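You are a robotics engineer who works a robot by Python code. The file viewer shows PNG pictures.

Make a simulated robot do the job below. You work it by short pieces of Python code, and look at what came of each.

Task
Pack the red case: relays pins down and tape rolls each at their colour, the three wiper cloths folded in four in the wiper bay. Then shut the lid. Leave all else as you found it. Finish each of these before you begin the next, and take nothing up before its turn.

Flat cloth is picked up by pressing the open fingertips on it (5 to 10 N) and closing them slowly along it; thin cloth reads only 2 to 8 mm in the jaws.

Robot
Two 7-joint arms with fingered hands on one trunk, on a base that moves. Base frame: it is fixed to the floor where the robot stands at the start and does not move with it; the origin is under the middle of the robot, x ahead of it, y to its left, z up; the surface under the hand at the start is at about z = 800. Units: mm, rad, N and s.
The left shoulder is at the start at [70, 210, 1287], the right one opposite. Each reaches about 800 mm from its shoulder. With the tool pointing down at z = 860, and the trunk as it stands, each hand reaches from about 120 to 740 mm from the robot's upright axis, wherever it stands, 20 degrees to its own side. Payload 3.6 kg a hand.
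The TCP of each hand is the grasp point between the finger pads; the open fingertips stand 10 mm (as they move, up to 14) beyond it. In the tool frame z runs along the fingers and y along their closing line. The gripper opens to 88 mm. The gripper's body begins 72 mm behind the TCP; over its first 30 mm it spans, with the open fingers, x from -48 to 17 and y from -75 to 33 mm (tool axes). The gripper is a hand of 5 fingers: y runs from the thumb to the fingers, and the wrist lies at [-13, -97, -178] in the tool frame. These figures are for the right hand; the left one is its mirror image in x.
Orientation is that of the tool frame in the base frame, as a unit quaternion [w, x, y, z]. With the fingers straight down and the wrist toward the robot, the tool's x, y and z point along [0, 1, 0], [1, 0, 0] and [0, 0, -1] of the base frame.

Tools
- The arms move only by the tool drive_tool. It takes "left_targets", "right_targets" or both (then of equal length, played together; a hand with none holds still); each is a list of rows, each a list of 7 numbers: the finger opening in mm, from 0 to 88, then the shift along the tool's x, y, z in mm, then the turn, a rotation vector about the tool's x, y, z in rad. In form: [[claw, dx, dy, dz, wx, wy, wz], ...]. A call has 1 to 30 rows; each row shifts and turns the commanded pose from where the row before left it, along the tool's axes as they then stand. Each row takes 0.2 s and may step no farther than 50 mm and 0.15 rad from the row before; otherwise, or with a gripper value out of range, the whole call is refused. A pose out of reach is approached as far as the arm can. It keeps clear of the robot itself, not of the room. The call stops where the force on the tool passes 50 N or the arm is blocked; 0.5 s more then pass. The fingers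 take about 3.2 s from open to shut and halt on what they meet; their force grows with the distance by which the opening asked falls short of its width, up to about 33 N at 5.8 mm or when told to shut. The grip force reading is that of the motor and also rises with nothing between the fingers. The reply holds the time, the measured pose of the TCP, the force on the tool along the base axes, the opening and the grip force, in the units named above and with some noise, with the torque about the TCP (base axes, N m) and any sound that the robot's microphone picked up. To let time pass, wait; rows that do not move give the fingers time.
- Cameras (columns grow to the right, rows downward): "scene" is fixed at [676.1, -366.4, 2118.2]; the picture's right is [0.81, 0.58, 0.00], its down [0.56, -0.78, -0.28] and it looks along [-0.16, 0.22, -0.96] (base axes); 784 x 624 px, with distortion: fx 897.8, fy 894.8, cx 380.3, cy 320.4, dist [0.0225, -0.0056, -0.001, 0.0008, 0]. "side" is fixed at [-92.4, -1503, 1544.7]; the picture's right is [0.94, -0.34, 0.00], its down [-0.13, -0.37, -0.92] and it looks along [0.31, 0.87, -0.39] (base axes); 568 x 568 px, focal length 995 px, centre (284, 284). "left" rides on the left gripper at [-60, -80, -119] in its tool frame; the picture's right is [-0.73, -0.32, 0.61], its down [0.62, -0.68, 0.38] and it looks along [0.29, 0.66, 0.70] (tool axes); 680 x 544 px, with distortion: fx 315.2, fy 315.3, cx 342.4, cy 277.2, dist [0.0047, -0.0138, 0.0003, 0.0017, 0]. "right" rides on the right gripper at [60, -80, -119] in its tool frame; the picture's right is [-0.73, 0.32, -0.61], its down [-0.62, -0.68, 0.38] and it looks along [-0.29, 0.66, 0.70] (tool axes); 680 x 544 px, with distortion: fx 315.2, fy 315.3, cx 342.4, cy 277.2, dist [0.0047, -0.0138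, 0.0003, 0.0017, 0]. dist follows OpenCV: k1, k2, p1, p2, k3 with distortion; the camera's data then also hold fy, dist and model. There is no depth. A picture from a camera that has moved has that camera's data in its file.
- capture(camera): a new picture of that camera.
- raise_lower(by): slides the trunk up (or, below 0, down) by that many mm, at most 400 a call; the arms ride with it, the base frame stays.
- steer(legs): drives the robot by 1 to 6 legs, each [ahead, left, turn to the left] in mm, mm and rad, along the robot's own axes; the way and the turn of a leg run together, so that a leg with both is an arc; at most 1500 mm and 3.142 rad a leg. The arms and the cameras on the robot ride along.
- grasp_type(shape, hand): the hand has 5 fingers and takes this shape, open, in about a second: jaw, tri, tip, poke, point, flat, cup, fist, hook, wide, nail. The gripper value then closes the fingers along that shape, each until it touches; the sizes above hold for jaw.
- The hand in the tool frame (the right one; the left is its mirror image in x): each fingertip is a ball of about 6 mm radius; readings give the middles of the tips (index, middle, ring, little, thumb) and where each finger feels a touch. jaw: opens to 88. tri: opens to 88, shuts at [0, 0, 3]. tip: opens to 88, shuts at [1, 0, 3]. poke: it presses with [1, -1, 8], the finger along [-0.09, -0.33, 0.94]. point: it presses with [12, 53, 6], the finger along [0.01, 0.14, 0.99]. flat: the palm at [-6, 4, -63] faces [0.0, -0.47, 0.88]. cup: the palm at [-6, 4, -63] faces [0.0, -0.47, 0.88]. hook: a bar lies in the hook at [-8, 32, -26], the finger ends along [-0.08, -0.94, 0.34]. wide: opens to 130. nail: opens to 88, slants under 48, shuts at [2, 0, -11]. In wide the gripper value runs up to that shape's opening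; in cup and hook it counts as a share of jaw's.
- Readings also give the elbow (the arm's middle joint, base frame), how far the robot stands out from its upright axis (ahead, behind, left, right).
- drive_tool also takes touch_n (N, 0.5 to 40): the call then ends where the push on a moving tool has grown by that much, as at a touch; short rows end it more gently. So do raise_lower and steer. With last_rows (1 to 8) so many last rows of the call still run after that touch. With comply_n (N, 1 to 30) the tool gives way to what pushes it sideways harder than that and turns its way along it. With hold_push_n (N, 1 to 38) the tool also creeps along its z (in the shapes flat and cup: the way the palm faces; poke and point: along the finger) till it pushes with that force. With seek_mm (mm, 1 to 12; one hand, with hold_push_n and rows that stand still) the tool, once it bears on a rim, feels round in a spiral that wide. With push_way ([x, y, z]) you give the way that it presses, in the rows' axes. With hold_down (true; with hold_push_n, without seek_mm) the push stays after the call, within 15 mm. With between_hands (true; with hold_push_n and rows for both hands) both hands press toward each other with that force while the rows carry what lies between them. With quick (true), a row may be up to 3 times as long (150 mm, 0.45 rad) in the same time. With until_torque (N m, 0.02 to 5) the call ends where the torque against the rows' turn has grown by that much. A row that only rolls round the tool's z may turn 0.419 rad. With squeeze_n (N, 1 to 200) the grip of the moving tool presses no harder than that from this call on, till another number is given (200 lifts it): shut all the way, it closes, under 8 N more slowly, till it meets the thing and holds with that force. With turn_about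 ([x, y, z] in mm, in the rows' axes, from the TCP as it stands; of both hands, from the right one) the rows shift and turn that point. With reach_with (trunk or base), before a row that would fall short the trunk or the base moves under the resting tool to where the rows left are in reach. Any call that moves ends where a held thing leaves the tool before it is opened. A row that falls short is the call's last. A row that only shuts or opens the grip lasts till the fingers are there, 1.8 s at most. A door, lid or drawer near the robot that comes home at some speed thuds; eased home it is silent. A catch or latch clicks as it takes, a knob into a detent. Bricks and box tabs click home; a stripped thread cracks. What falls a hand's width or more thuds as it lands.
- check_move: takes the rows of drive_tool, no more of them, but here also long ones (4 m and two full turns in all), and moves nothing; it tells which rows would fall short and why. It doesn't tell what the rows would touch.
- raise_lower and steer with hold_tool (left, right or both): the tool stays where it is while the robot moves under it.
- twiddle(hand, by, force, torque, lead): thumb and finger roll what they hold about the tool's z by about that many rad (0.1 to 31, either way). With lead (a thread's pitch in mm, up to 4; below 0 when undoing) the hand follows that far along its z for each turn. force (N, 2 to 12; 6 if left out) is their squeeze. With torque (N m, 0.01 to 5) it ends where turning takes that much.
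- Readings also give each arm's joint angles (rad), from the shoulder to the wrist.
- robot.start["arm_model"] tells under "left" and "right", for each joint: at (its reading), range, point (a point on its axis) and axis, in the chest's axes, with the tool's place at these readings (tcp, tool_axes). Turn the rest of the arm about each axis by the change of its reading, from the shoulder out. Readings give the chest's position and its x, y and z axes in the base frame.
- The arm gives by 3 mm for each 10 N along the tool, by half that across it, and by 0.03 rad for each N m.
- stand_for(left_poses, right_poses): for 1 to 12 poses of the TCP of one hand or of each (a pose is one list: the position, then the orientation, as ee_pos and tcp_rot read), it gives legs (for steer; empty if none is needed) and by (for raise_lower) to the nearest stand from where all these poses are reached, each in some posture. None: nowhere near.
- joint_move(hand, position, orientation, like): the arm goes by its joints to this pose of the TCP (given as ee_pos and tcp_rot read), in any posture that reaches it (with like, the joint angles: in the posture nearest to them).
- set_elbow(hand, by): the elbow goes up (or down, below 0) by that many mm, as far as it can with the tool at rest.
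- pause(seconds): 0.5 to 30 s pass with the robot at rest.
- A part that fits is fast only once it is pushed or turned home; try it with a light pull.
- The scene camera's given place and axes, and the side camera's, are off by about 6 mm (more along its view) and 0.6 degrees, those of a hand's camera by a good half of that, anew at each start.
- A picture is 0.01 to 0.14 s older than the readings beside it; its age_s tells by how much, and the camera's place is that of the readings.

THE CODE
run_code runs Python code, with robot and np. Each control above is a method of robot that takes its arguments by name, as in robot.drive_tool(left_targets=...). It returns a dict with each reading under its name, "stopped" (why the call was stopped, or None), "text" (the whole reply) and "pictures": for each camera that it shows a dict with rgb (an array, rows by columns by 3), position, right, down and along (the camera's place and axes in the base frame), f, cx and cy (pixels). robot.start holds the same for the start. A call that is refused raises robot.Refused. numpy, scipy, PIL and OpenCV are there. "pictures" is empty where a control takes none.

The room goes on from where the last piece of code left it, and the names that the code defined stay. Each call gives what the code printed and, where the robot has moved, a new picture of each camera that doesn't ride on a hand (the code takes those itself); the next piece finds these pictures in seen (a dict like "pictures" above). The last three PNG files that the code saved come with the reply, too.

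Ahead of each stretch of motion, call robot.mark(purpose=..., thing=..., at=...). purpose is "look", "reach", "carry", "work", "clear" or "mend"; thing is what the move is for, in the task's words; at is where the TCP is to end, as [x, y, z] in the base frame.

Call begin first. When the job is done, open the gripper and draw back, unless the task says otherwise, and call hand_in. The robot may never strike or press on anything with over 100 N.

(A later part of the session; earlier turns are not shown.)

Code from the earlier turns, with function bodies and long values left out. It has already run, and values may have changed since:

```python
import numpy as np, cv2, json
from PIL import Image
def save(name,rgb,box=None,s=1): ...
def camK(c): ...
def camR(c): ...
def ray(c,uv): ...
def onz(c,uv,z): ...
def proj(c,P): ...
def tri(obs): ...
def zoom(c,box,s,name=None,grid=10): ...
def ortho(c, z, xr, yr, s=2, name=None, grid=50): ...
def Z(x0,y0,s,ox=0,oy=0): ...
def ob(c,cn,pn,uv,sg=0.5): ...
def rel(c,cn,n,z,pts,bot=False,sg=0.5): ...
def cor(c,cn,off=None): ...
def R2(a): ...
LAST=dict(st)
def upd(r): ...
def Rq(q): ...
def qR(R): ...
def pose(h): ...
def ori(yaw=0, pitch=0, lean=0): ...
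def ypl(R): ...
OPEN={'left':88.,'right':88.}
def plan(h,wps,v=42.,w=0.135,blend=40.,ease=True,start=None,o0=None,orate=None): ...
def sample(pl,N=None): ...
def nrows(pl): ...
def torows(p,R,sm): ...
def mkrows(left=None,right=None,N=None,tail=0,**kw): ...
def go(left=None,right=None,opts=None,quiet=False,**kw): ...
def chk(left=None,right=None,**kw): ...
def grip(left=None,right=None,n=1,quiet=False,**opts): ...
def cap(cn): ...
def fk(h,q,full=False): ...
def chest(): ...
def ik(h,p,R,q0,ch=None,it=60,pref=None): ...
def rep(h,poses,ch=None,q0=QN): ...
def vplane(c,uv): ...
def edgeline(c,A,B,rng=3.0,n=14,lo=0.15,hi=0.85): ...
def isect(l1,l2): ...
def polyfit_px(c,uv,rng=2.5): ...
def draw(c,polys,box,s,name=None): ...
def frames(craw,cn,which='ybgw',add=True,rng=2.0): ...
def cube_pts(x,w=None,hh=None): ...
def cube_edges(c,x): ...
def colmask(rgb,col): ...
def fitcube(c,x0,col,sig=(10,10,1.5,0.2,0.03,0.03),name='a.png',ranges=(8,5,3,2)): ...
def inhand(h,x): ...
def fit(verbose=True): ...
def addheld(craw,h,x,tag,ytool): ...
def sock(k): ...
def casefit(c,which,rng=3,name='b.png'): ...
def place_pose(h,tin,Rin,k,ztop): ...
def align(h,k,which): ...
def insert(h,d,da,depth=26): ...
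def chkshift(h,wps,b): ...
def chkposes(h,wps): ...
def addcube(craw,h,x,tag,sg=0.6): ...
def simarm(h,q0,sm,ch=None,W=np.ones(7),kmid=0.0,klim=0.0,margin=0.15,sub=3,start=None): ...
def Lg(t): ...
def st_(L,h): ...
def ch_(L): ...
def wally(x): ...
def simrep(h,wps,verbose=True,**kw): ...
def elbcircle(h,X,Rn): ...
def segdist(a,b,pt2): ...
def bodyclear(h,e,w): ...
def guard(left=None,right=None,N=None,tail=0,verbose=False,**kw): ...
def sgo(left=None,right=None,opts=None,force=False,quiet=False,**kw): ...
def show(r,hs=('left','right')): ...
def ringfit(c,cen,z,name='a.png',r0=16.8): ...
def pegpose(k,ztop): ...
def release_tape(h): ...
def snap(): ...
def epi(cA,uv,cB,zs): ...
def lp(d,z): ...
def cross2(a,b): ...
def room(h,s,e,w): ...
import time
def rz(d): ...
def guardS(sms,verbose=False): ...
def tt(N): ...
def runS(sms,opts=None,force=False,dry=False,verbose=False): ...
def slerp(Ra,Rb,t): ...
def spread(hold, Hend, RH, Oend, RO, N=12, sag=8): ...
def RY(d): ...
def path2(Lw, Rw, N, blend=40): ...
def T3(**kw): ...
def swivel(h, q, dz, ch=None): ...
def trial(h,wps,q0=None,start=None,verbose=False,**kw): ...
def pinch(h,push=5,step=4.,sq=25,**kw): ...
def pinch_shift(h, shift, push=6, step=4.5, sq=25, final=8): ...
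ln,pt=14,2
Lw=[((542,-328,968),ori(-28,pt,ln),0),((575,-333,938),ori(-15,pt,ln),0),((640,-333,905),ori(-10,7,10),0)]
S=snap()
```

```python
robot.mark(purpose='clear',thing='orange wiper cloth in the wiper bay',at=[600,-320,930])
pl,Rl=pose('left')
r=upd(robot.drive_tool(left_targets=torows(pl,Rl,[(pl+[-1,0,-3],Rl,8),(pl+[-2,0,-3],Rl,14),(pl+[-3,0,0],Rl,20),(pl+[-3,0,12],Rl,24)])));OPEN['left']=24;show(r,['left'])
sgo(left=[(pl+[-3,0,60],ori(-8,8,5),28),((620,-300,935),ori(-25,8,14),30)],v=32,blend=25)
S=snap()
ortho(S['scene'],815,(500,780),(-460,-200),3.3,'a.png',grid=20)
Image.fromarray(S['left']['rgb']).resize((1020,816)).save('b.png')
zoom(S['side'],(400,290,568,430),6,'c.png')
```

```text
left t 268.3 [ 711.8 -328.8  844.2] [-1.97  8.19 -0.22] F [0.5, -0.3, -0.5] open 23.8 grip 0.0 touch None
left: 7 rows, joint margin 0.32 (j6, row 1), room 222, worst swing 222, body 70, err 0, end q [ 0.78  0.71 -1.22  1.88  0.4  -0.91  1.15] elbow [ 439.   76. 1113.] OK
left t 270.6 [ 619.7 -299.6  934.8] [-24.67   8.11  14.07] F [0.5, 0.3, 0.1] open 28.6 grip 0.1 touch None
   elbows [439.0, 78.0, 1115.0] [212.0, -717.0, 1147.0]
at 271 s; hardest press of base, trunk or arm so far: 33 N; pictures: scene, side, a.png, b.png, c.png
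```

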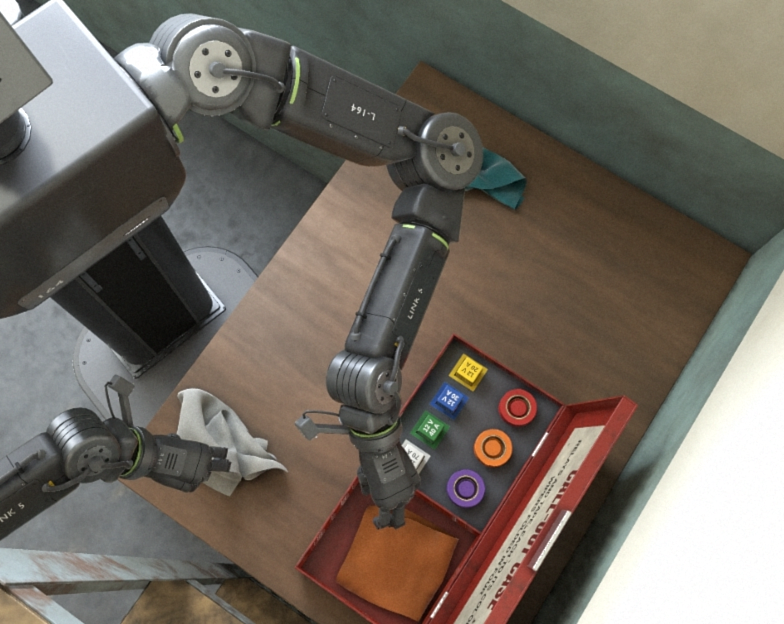

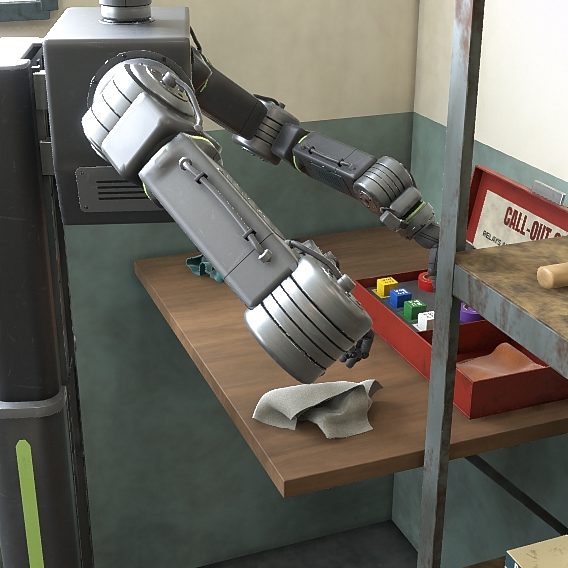

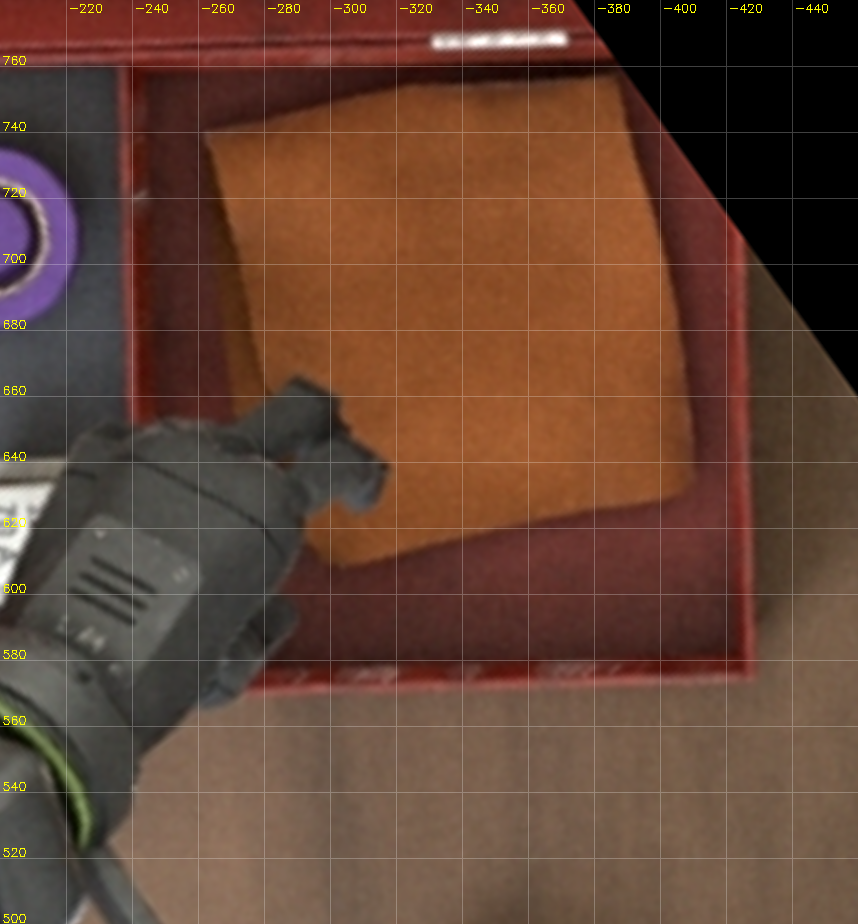

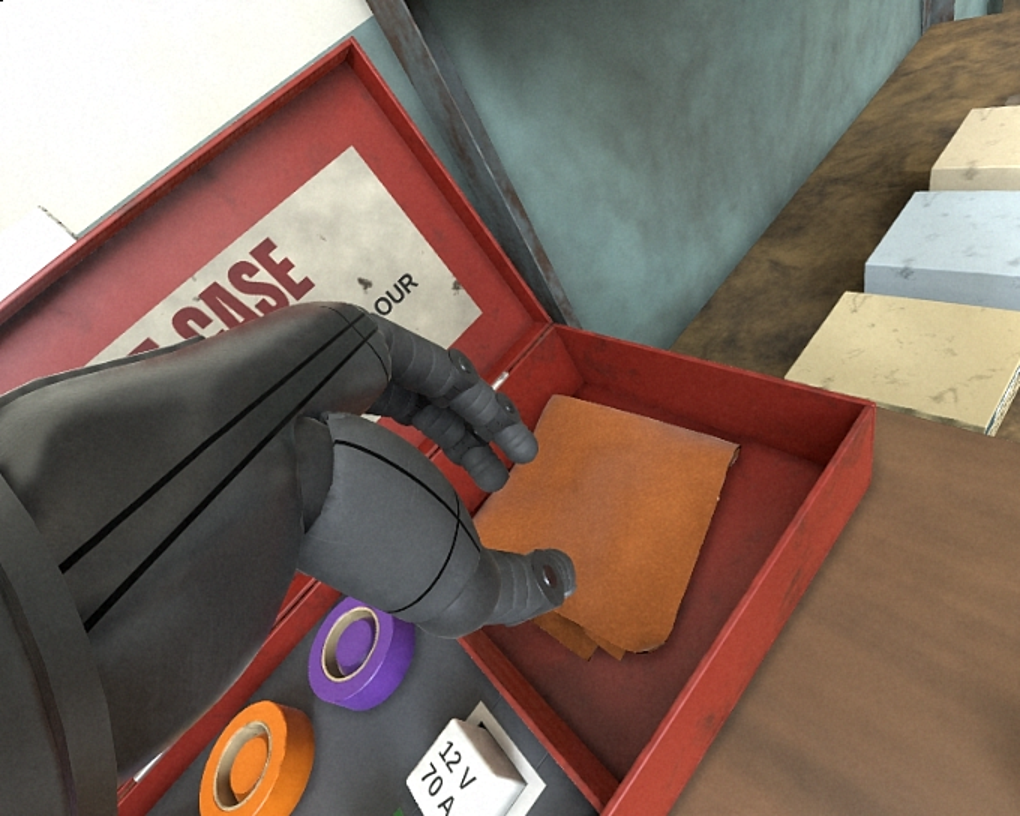

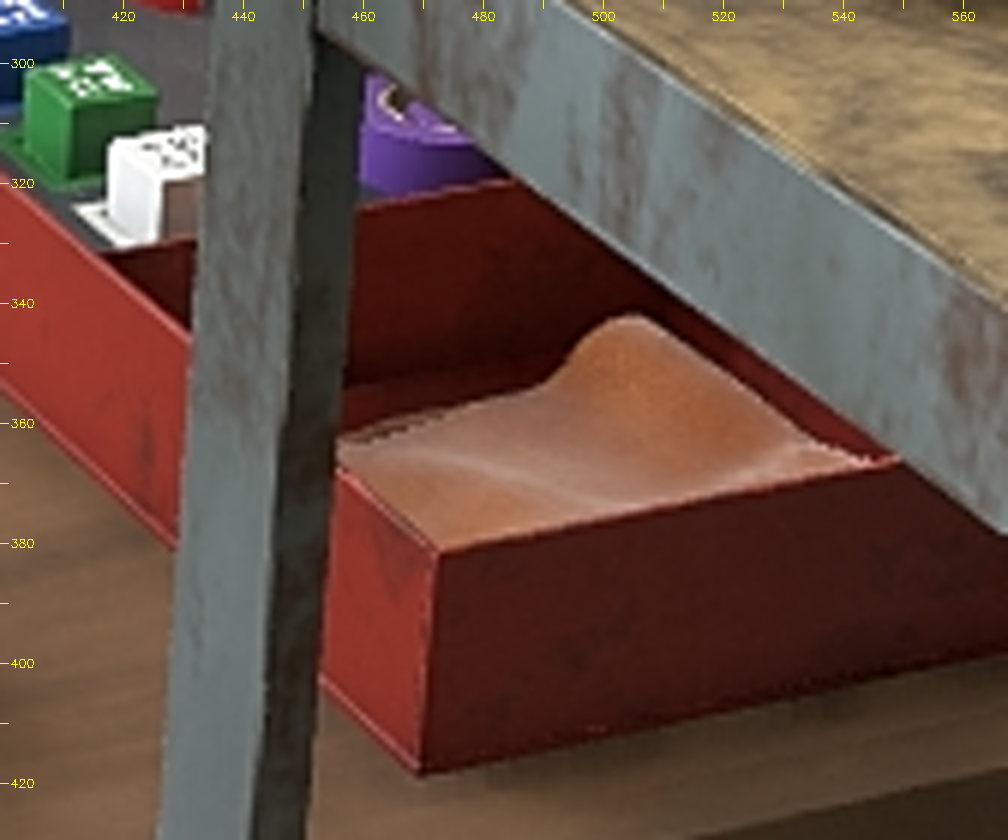

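```python
zoom(S['left'],(330,250,510,460),5,'a.png',grid=20)
ortho(S['left'],808,(570,770),(-430,-230),4.5,'b.png',grid=20)
```

```text
at 271 s; hardest press of base, trunk or arm so far: 33 N; pictures: a.png, b.png
```

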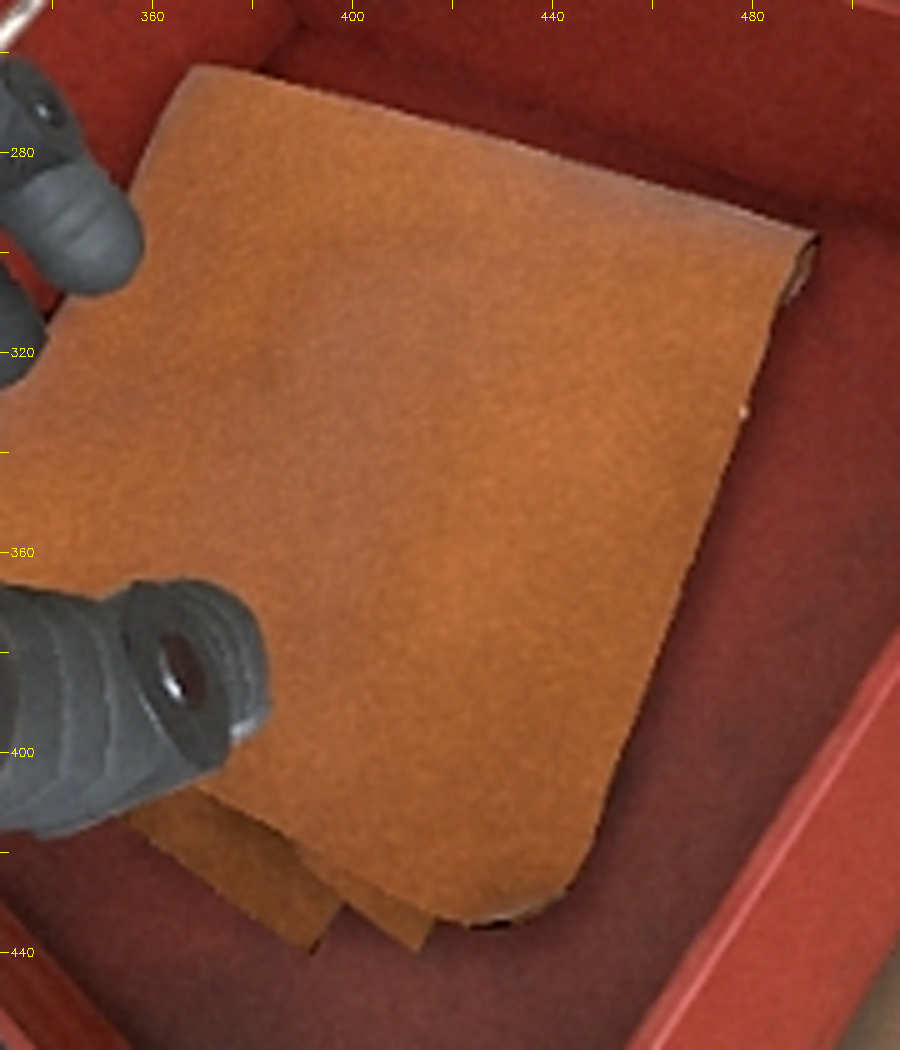

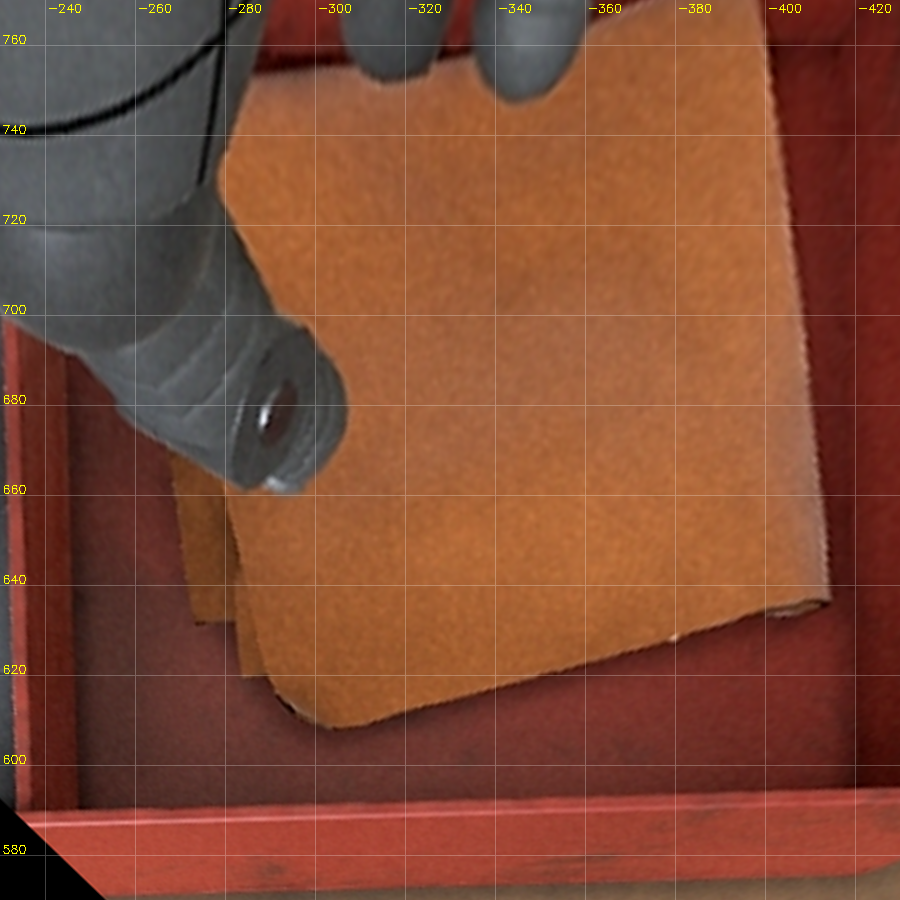

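```python
zoom(S['right'],(50,240,370,490),3.5,'a.png',grid=20)
zoom(S['scene'],(165,378,305,505),8,'b.png',grid=10)
zoom(S['side'],(245,365,395,450),7,'c.png',grid=10)
```

```text
at 271 s; hardest press of base, trunk or arm so far: 33 N; pictures: a.png, b.png, c.png
```

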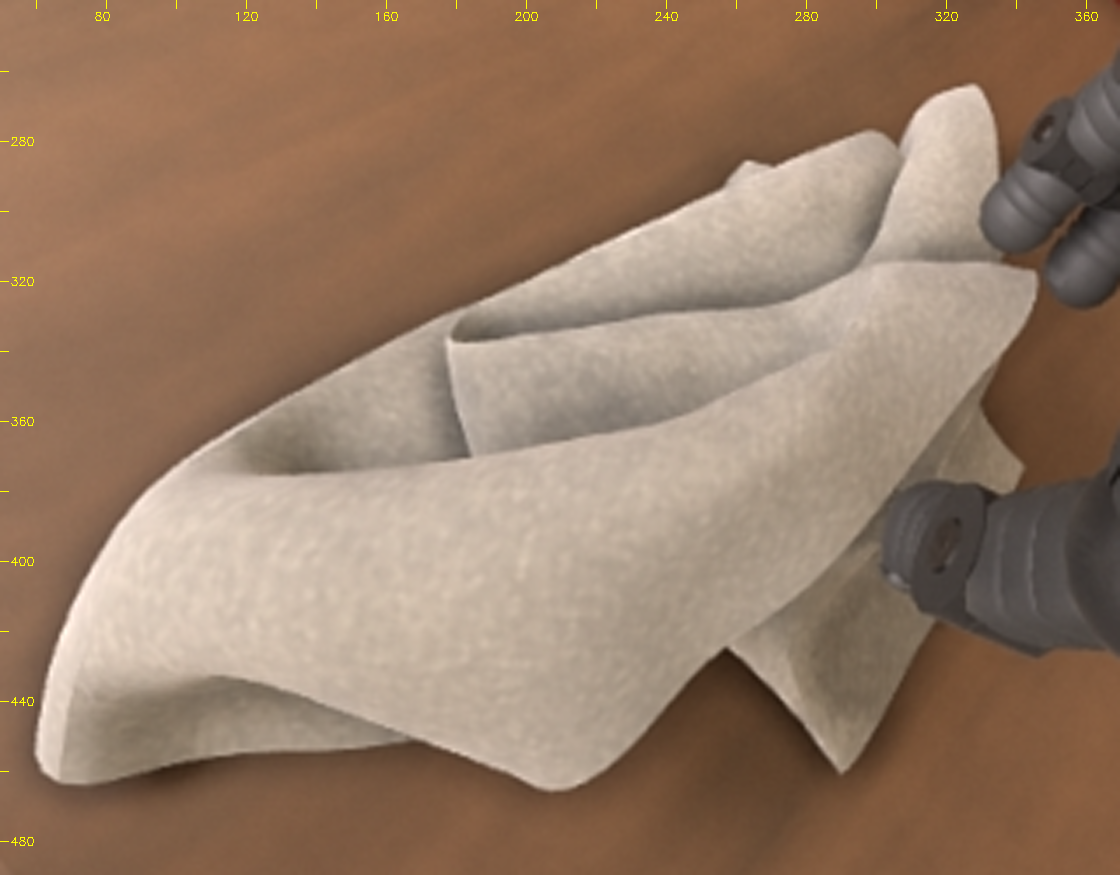

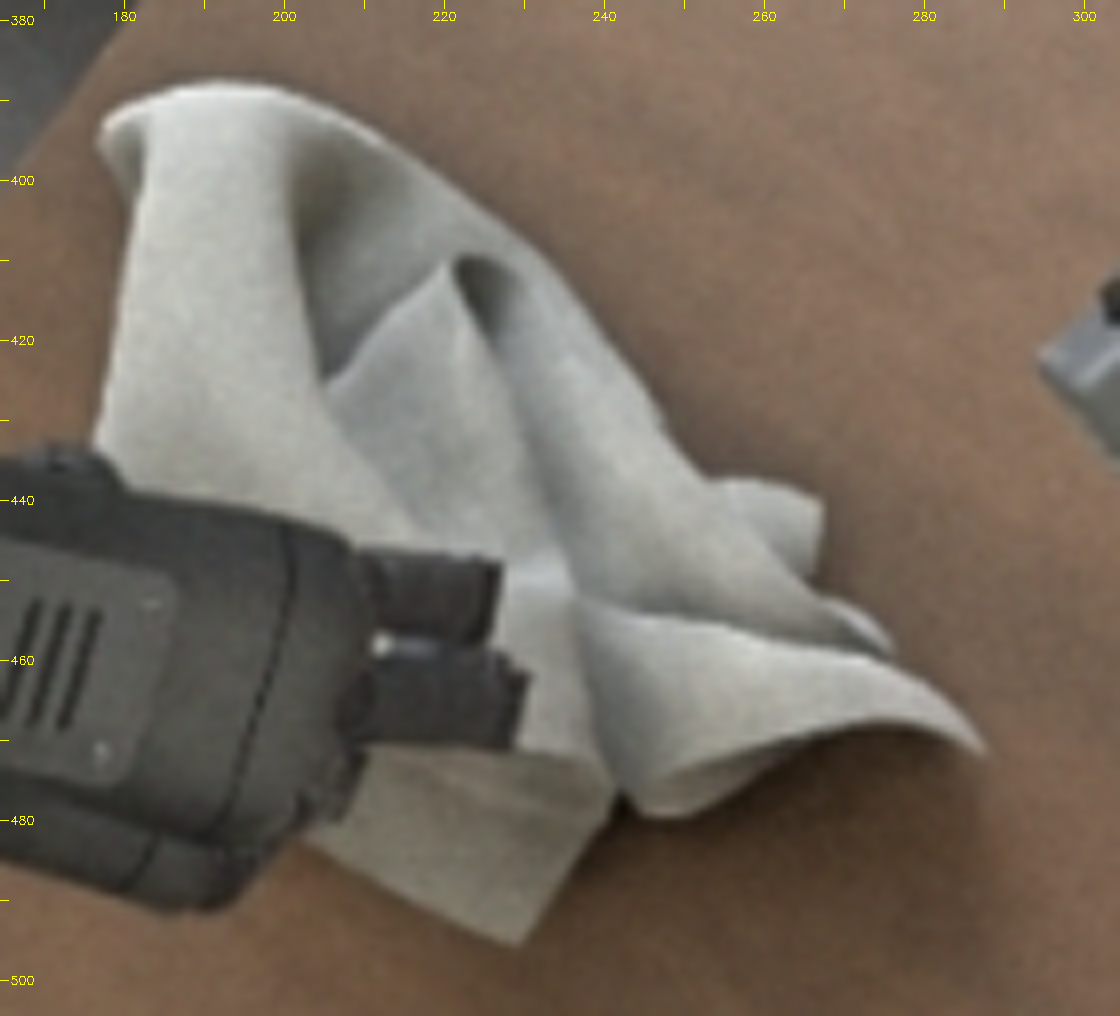

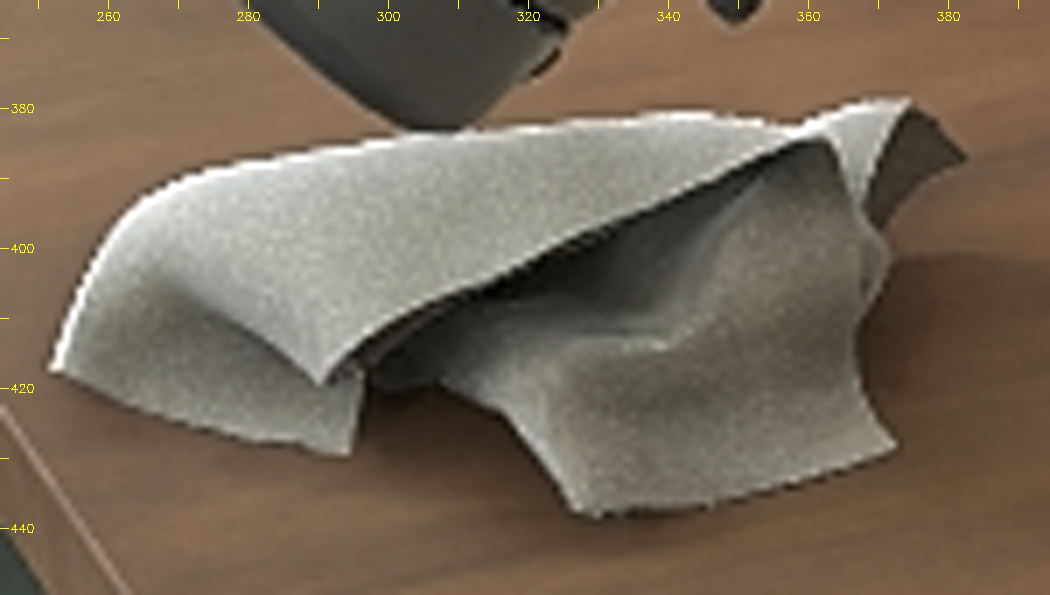

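```python
P1=T3(scene=(287.5,471.5),side=(382.5,387))
cr=T3(scene=(273,467),side=(374,379),right=(328,264))
robot.mark(purpose='reach',thing='free corner of the white wiper cloth',at=list((P1+[-12,0,3]).round()))
R=ori(-88,0,20);z=R.apply([0,0,1])
sgo(left=[(P1+[-12,8,3]-62*z,R,26)])
S=snap()
Image.fromarray(S['left']['rgb']).resize((1360,1088)).save('b.png')
zoom(S['side'],(325,325,425,440),8,'c.png',grid=10)
for k in S: print(k,proj(S[k],P1),proj(S[k],cr))
```

```text
[ 486.  -327.7  818.7] [[np.float64(-0.1), np.float64(-0.1)], [np.float64(0.1), np.float64(0.0)]]
[ 468.7 -333.5  839.2] [[np.float64(0.9), np.float64(-1.1)], [np.float64(0.1), np.float64(-0.5)], [np.float64(1.2), np.float64(2.6)]]
left: 10 rows, joint margin 0.56 (j6, row 1), room 214, worst swing 214, body 111, err 0, end q [ 1.01  0.62 -1.59  1.62  1.7  -0.74 -0.43] elbow [ 475.   40. 1143.] OK
left t 273.1 [ 495.4 -318.9  880. ] [-88.1    0.25  20.04] F [0.8, 1.0, -0.7] open 26.0 grip 0.2 touch None
   elbows [475.0, 42.0, 1144.0] [212.0, -717.0, 1147.0]
scene [287.44481852 471.36805009] [273.87518742 465.91209401]
side [382.6356822  387.02972504] [374.07907617 378.51845336]
left [386.46484253 359.19747763] [401.91621431 324.89595779]
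right [326.65245901 265.02829184] [329.24820288 266.43749601]
at 273 s; hardest press of base, trunk or arm so far: 33 N; pictures: scene, side, b.png, c.png
```

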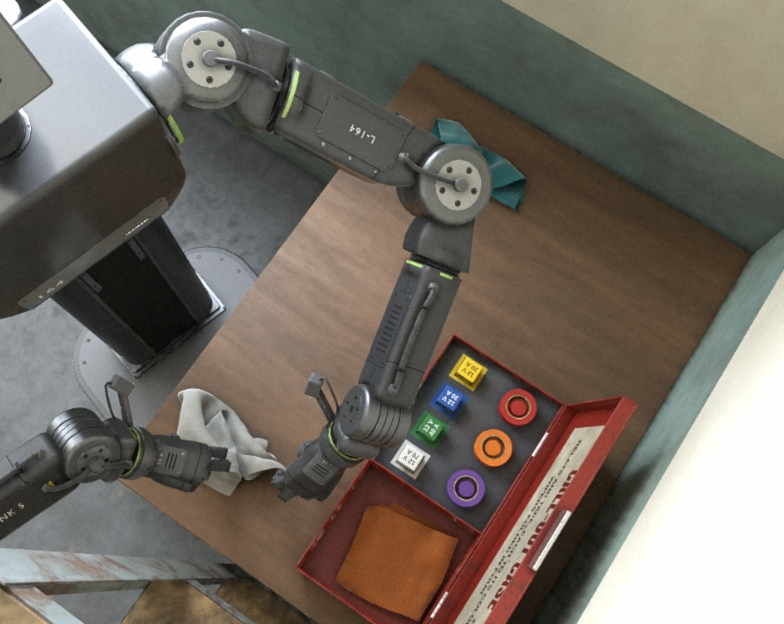

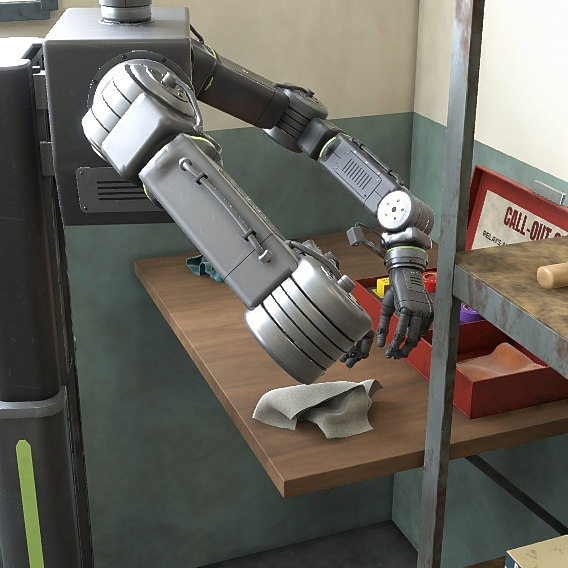

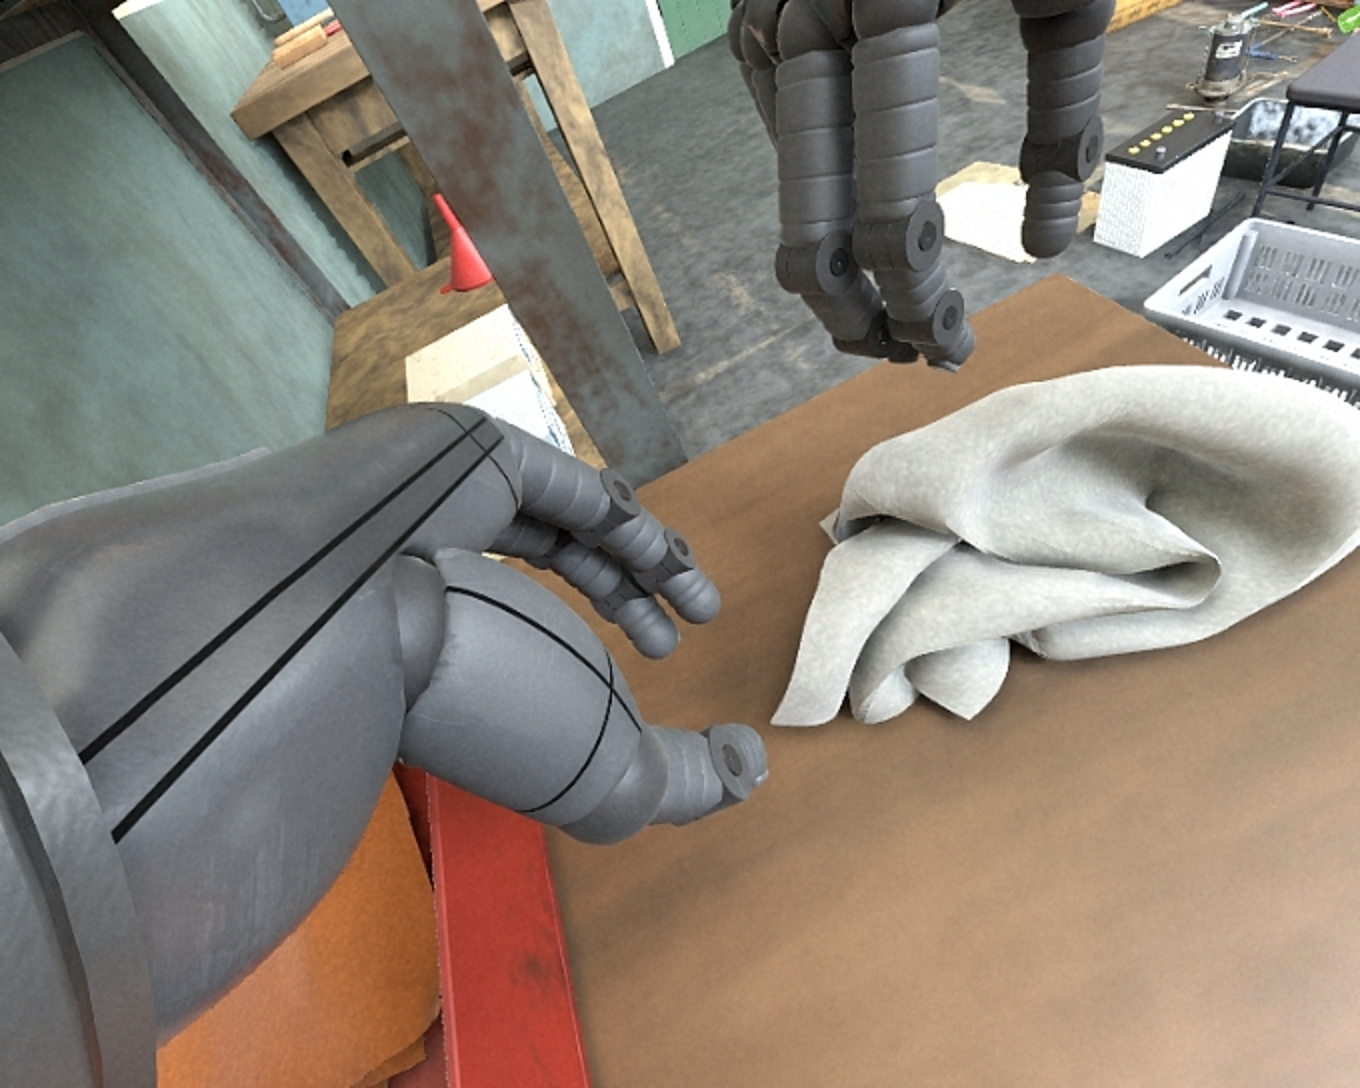

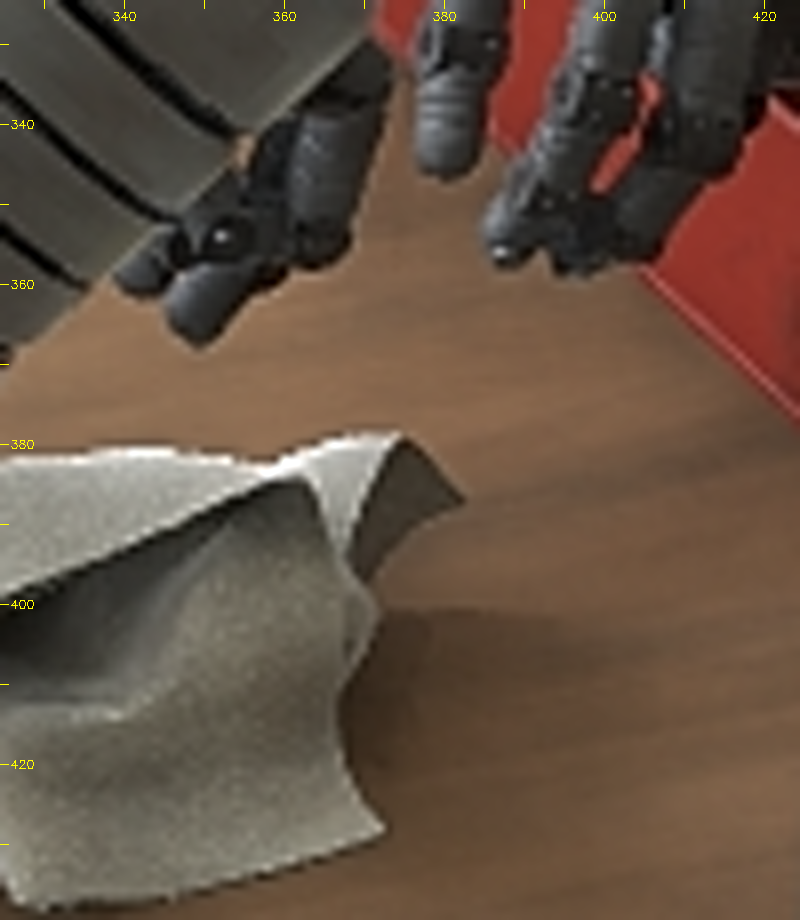

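```python
print(LAST['t'], pose('left')[0], ypl(pose('left')[1]), pose('right')[0], OPEN)
S=snap()
print(S['left']['position'])
zoom(S['left'],(370,240,520,380),7,'a.png',grid=10)
for uv in[(386,361),(402,363),(417,358),(423,342),(430,320),(402,318),(410,290)]:
    print(uv,epi(S['left'],uv,S['side'],[808,815,822,830,838]))
```

```text
273.1 [ 495.4 -318.9  880. ] [-88.1    0.25  20.04] [ 385.8 -377.6  900. ] {'left': 26.0, 'right': 36.0}
[ 478.41594233 -241.89979216 1005.34906871]
(386, 361) {808: (array([ 487., -332.,  808.]), array([384., 394.])), 815: (array([ 487., -328.,  815.]), array([383., 389.])), 822: (array([ 487., -325.,  822.]), array([382., 384.])), 830: (array([ 486., -322.,  830.]), array([381., 378.])), 838: (array([ 486., -318.,  838.]), array([380., 373.]))}
(402, 363) {808: (array([ 478., -326.,  808.]), array([377., 394.])), 815: (array([ 478., -323.,  815.]), array([376., 389.])), 822: (array([ 478., -320.,  822.]), array([376., 384.])), 830: (array([ 478., -316.,  830.]), array([375., 378.])), 838: (array([ 478., -313.,  838.]), array([374., 372.]))}
(417, 358) {808: (array([ 468., -325.,  808.]), array([371., 394.])), 815: (array([ 469., -322.,  815.]), array([370., 389.])), 822: (array([ 469., -319.,  822.]), array([370., 384.])), 830: (array([ 469., -315.,  830.]), array([369., 378.])), 838: (array([ 470., -312.,  838.]), array([369., 373.]))}
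(423, 342) {808: (array([ 460., -333.,  808.]), array([368., 398.])), 815: (array([ 461., -330.,  815.]), array([367., 393.])), 822: (array([ 461., -326.,  822.]), array([367., 387.])), 830: (array([ 462., -323.,  830.]), array([367., 381.])), 838: (array([ 463., -319.,  838.]), array([366., 375.]))}
(430, 320) {808: (array([ 449., -345.,  808.]), array([364., 403.])), 815: (array([ 450., -341.,  815.]), array([364., 398.])), 822: (array([ 451., -338.,  822.]), array([364., 392.])), 830: (array([ 452., -333.,  830.]), array([363., 386.])), 838: (array([ 453., -329.,  838.]), array([363., 380.]))}
(402, 318) {808: (array([ 465., -356.,  808.]), array([377., 405.])), 815: (array([ 465., -352.,  815.]), array([376., 399.])), 822: (array([ 466., -347.,  822.]), array([376., 394.])), 830: (array([ 466., -343.,  830.]), array([375., 387.])), 838: (array([ 467., -338.,  838.]), array([374., 381.]))}
(410, 290) {808: (array([ 449., -374.,  808.]), array([373., 412.])), 815: (array([ 450., -369.,  815.]), array([372., 407.])), 822: (array([ 452., -365.,  822.]), array([372., 401.])), 830: (array([ 453., -359.,  830.]), array([371., 394.])), 838: (array([ 454., -354.,  838.]), array([371., 387.]))}
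at 273 s; hardest press of base, trunk or arm so far: 33 N; pictures: a.png
```

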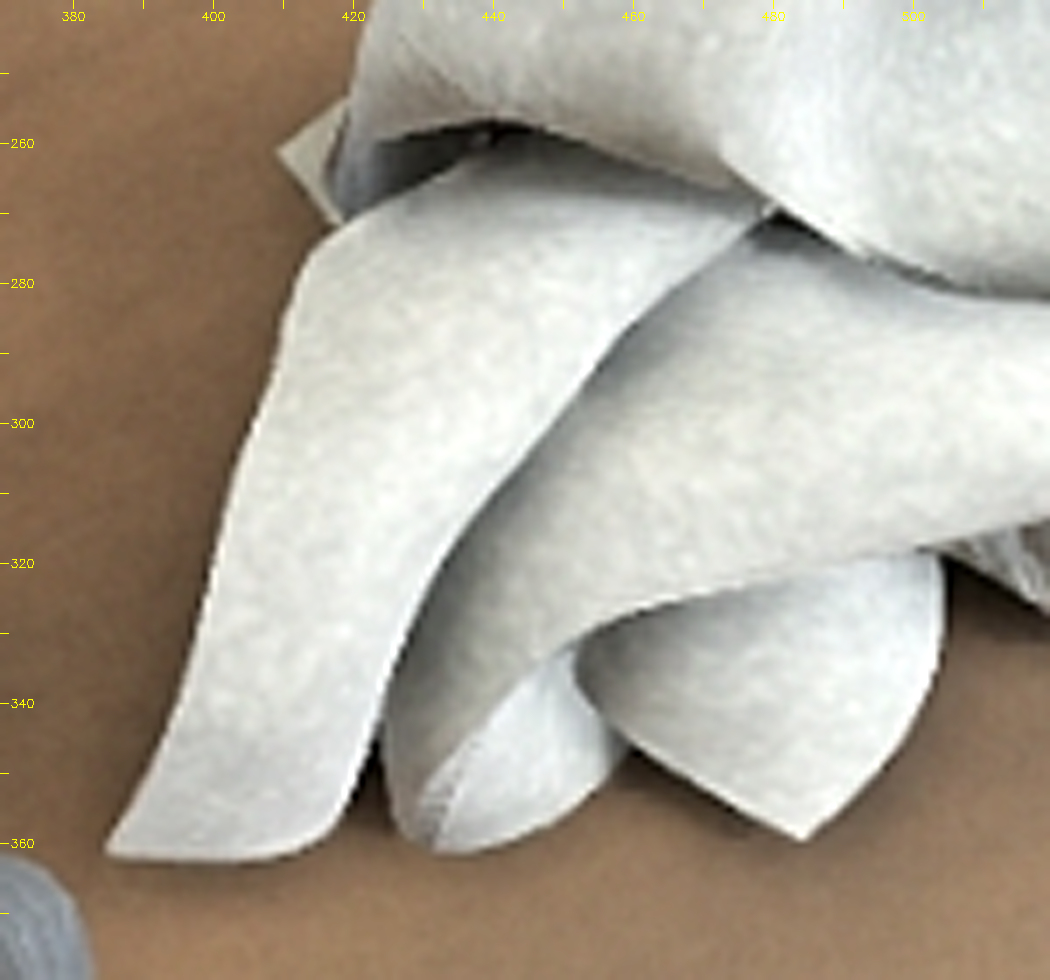

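```python
R=ori(-90,0,30);z=R.apply([0,0,1]);T=np.array([471.5,-327.5,823.])
sgo(left=[(T-32*z,R,22),(T,R,22)],v=16,blend=12)
S=snap()
zoom(S['left'],(270,220,520,440),4,'a.png',grid=20)
zoom(S['side'],(335,335,435,440),8,'c.png',grid=10)
```

```text
left: 6 rows, joint margin 0.54 (j6, row 3), room 266, worst swing 264, body 93, err 0, end q [ 0.87  0.48 -1.54  1.34  1.9  -0.84 -0.69] elbow [ 459.    6. 1101.] OK
left t 274.9 [ 471.2 -327.1  822.6] [-90.09  -0.33  29.8 ] F [-0.3, 0.1, -0.9] open 22.7 grip 0.1 touch None
   elbows [457.0, 8.0, 1101.0] [212.0, -717.0, 1147.0]
at 275 s; hardest press of base, trunk or arm so far: 33 N; pictures: scene, side, a.png, c.png
```

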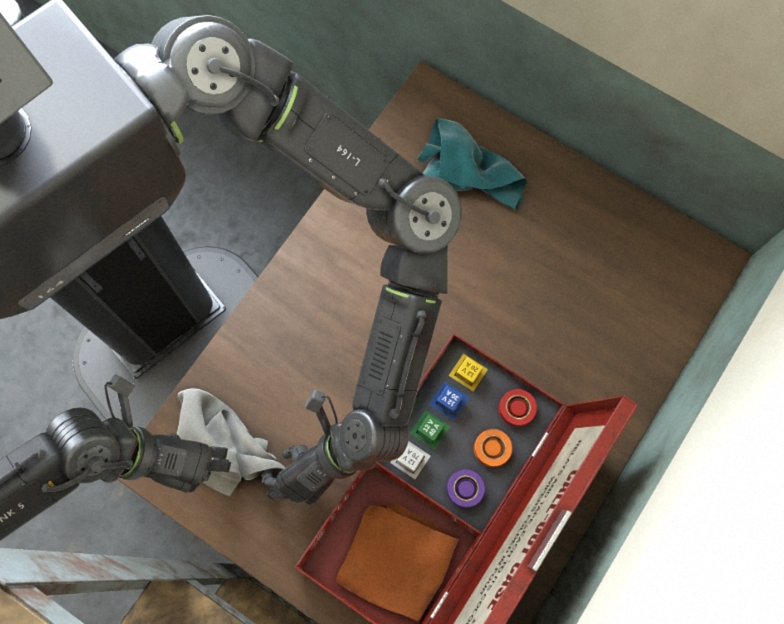

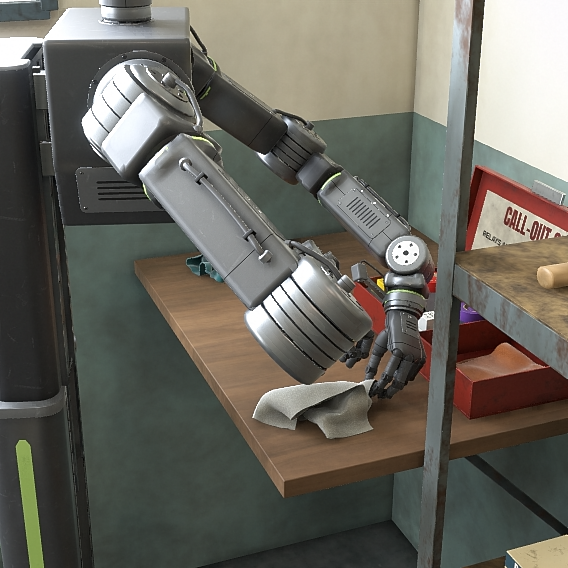

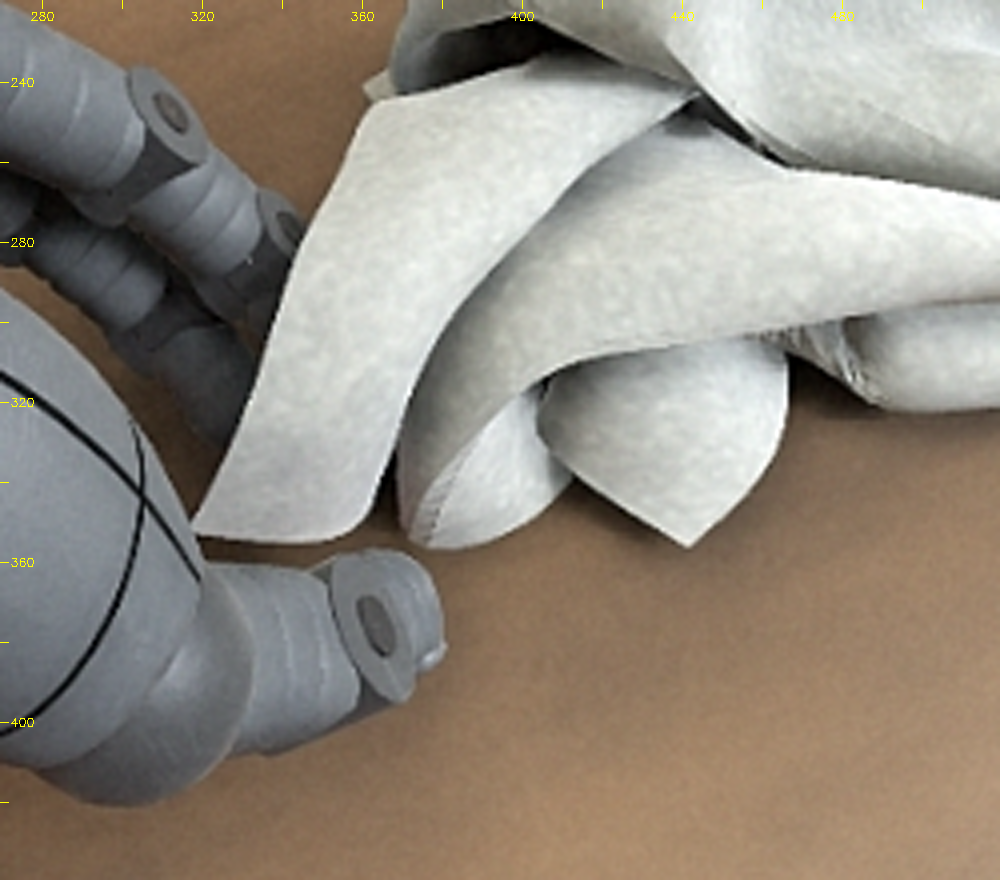

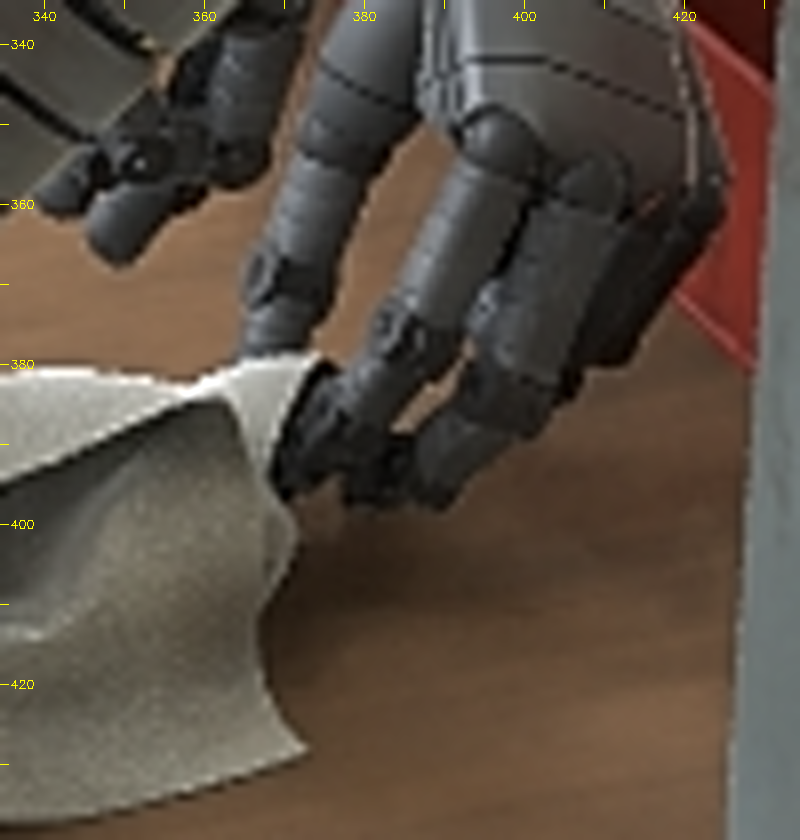

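```python
Lw=[((482,-295,895),ori(-85,0,22),0),((505,-220,1040),ori(-70,0,8),0),((524,-178,1162),ori(-58,0,0),0)]
if guard(left=Lw,v=40):
    pinch('left',0,step=6)
    robot.mark(purpose='carry',thing='white wiper cloth (lift it by its corner, to the folding place)',at=[440,-65,1162])
    sgo(left=Lw,v=40)
    r=upd(robot.steer(legs=[[-55,0,0.25]],hold_tool='right'));show(r)
    print({k:LAST[k] for k in LAST if 'chest' in k or 'elbow' in k})
    time.sleep(1.5)
    S=snap()
    zoom(S['scene'],(290,190,450,350),6,'a.png')
    Image.fromarray(np.hstack([S['left']['rgb'],S['right']['rgb']])).save('b.png')
    zoom(S['side'],(230,100,370,350),4.5,'c.png')
```

```text
left: 11 rows, joint margin 0.12 (j4, row 11), room 109, worst swing 108, body 102, err 0, end q [ 1.55  1.24 -1.32  2.39  1.47 -1.14  0.43] elbow [ 409.  189. 1288.] OK
left t 277.3 [ 471.2 -327.2  822.6] [-90.12  -0.44  29.8 ] F [-0.4, 0.1, -0.8] open 2.5 grip 24.7 touch None
left: 11 rows, joint margin 0.12 (j4, row 11), room 109, worst swing 108, body 102, err 0, end q [ 1.55  1.24 -1.32  2.39  1.47 -1.14  0.43] elbow [ 409.  189. 1288.] OK
left t 281.0 [ 524.5 -177.2 1162.1] [-5.806e+01  2.000e-02  3.600e-01] F [-0.1, 0.1, -0.5] open 0.0 grip 25.5 touch None
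   elbows [407.0, 191.0, 1290.0] [212.0, -717.0, 1146.0]
left t 283.8 [ 441.9  -67.8 1161.5] [-4.384e+01 -3.000e-02  3.600e-01] F [-0.8, 0.4, -0.1] open 0.0 grip 24.6 touch None
right t 283.8 [ 386.1 -377.7  899.4] [ 19.71   0.03 -10.13] F [0.6, -0.1, 0.0] open 35.0 grip 0.1 touch None
{'left_elbow': [238.0, 260.0, 1289.0], 'right_elbow': [222.0, -710.0, 1179.0], 'chest position': [45.1, -231.7, 1283.6], 'chest axes': [[1.0, -0.0018, -0.002], [0.0018, 1.0, 0.0], [0.002, 0.0, 1.0]]}
at 286 s; hardest press of base, trunk or arm so far: 33 N; pictures: scene, side, a.png, b.png, c.png
```

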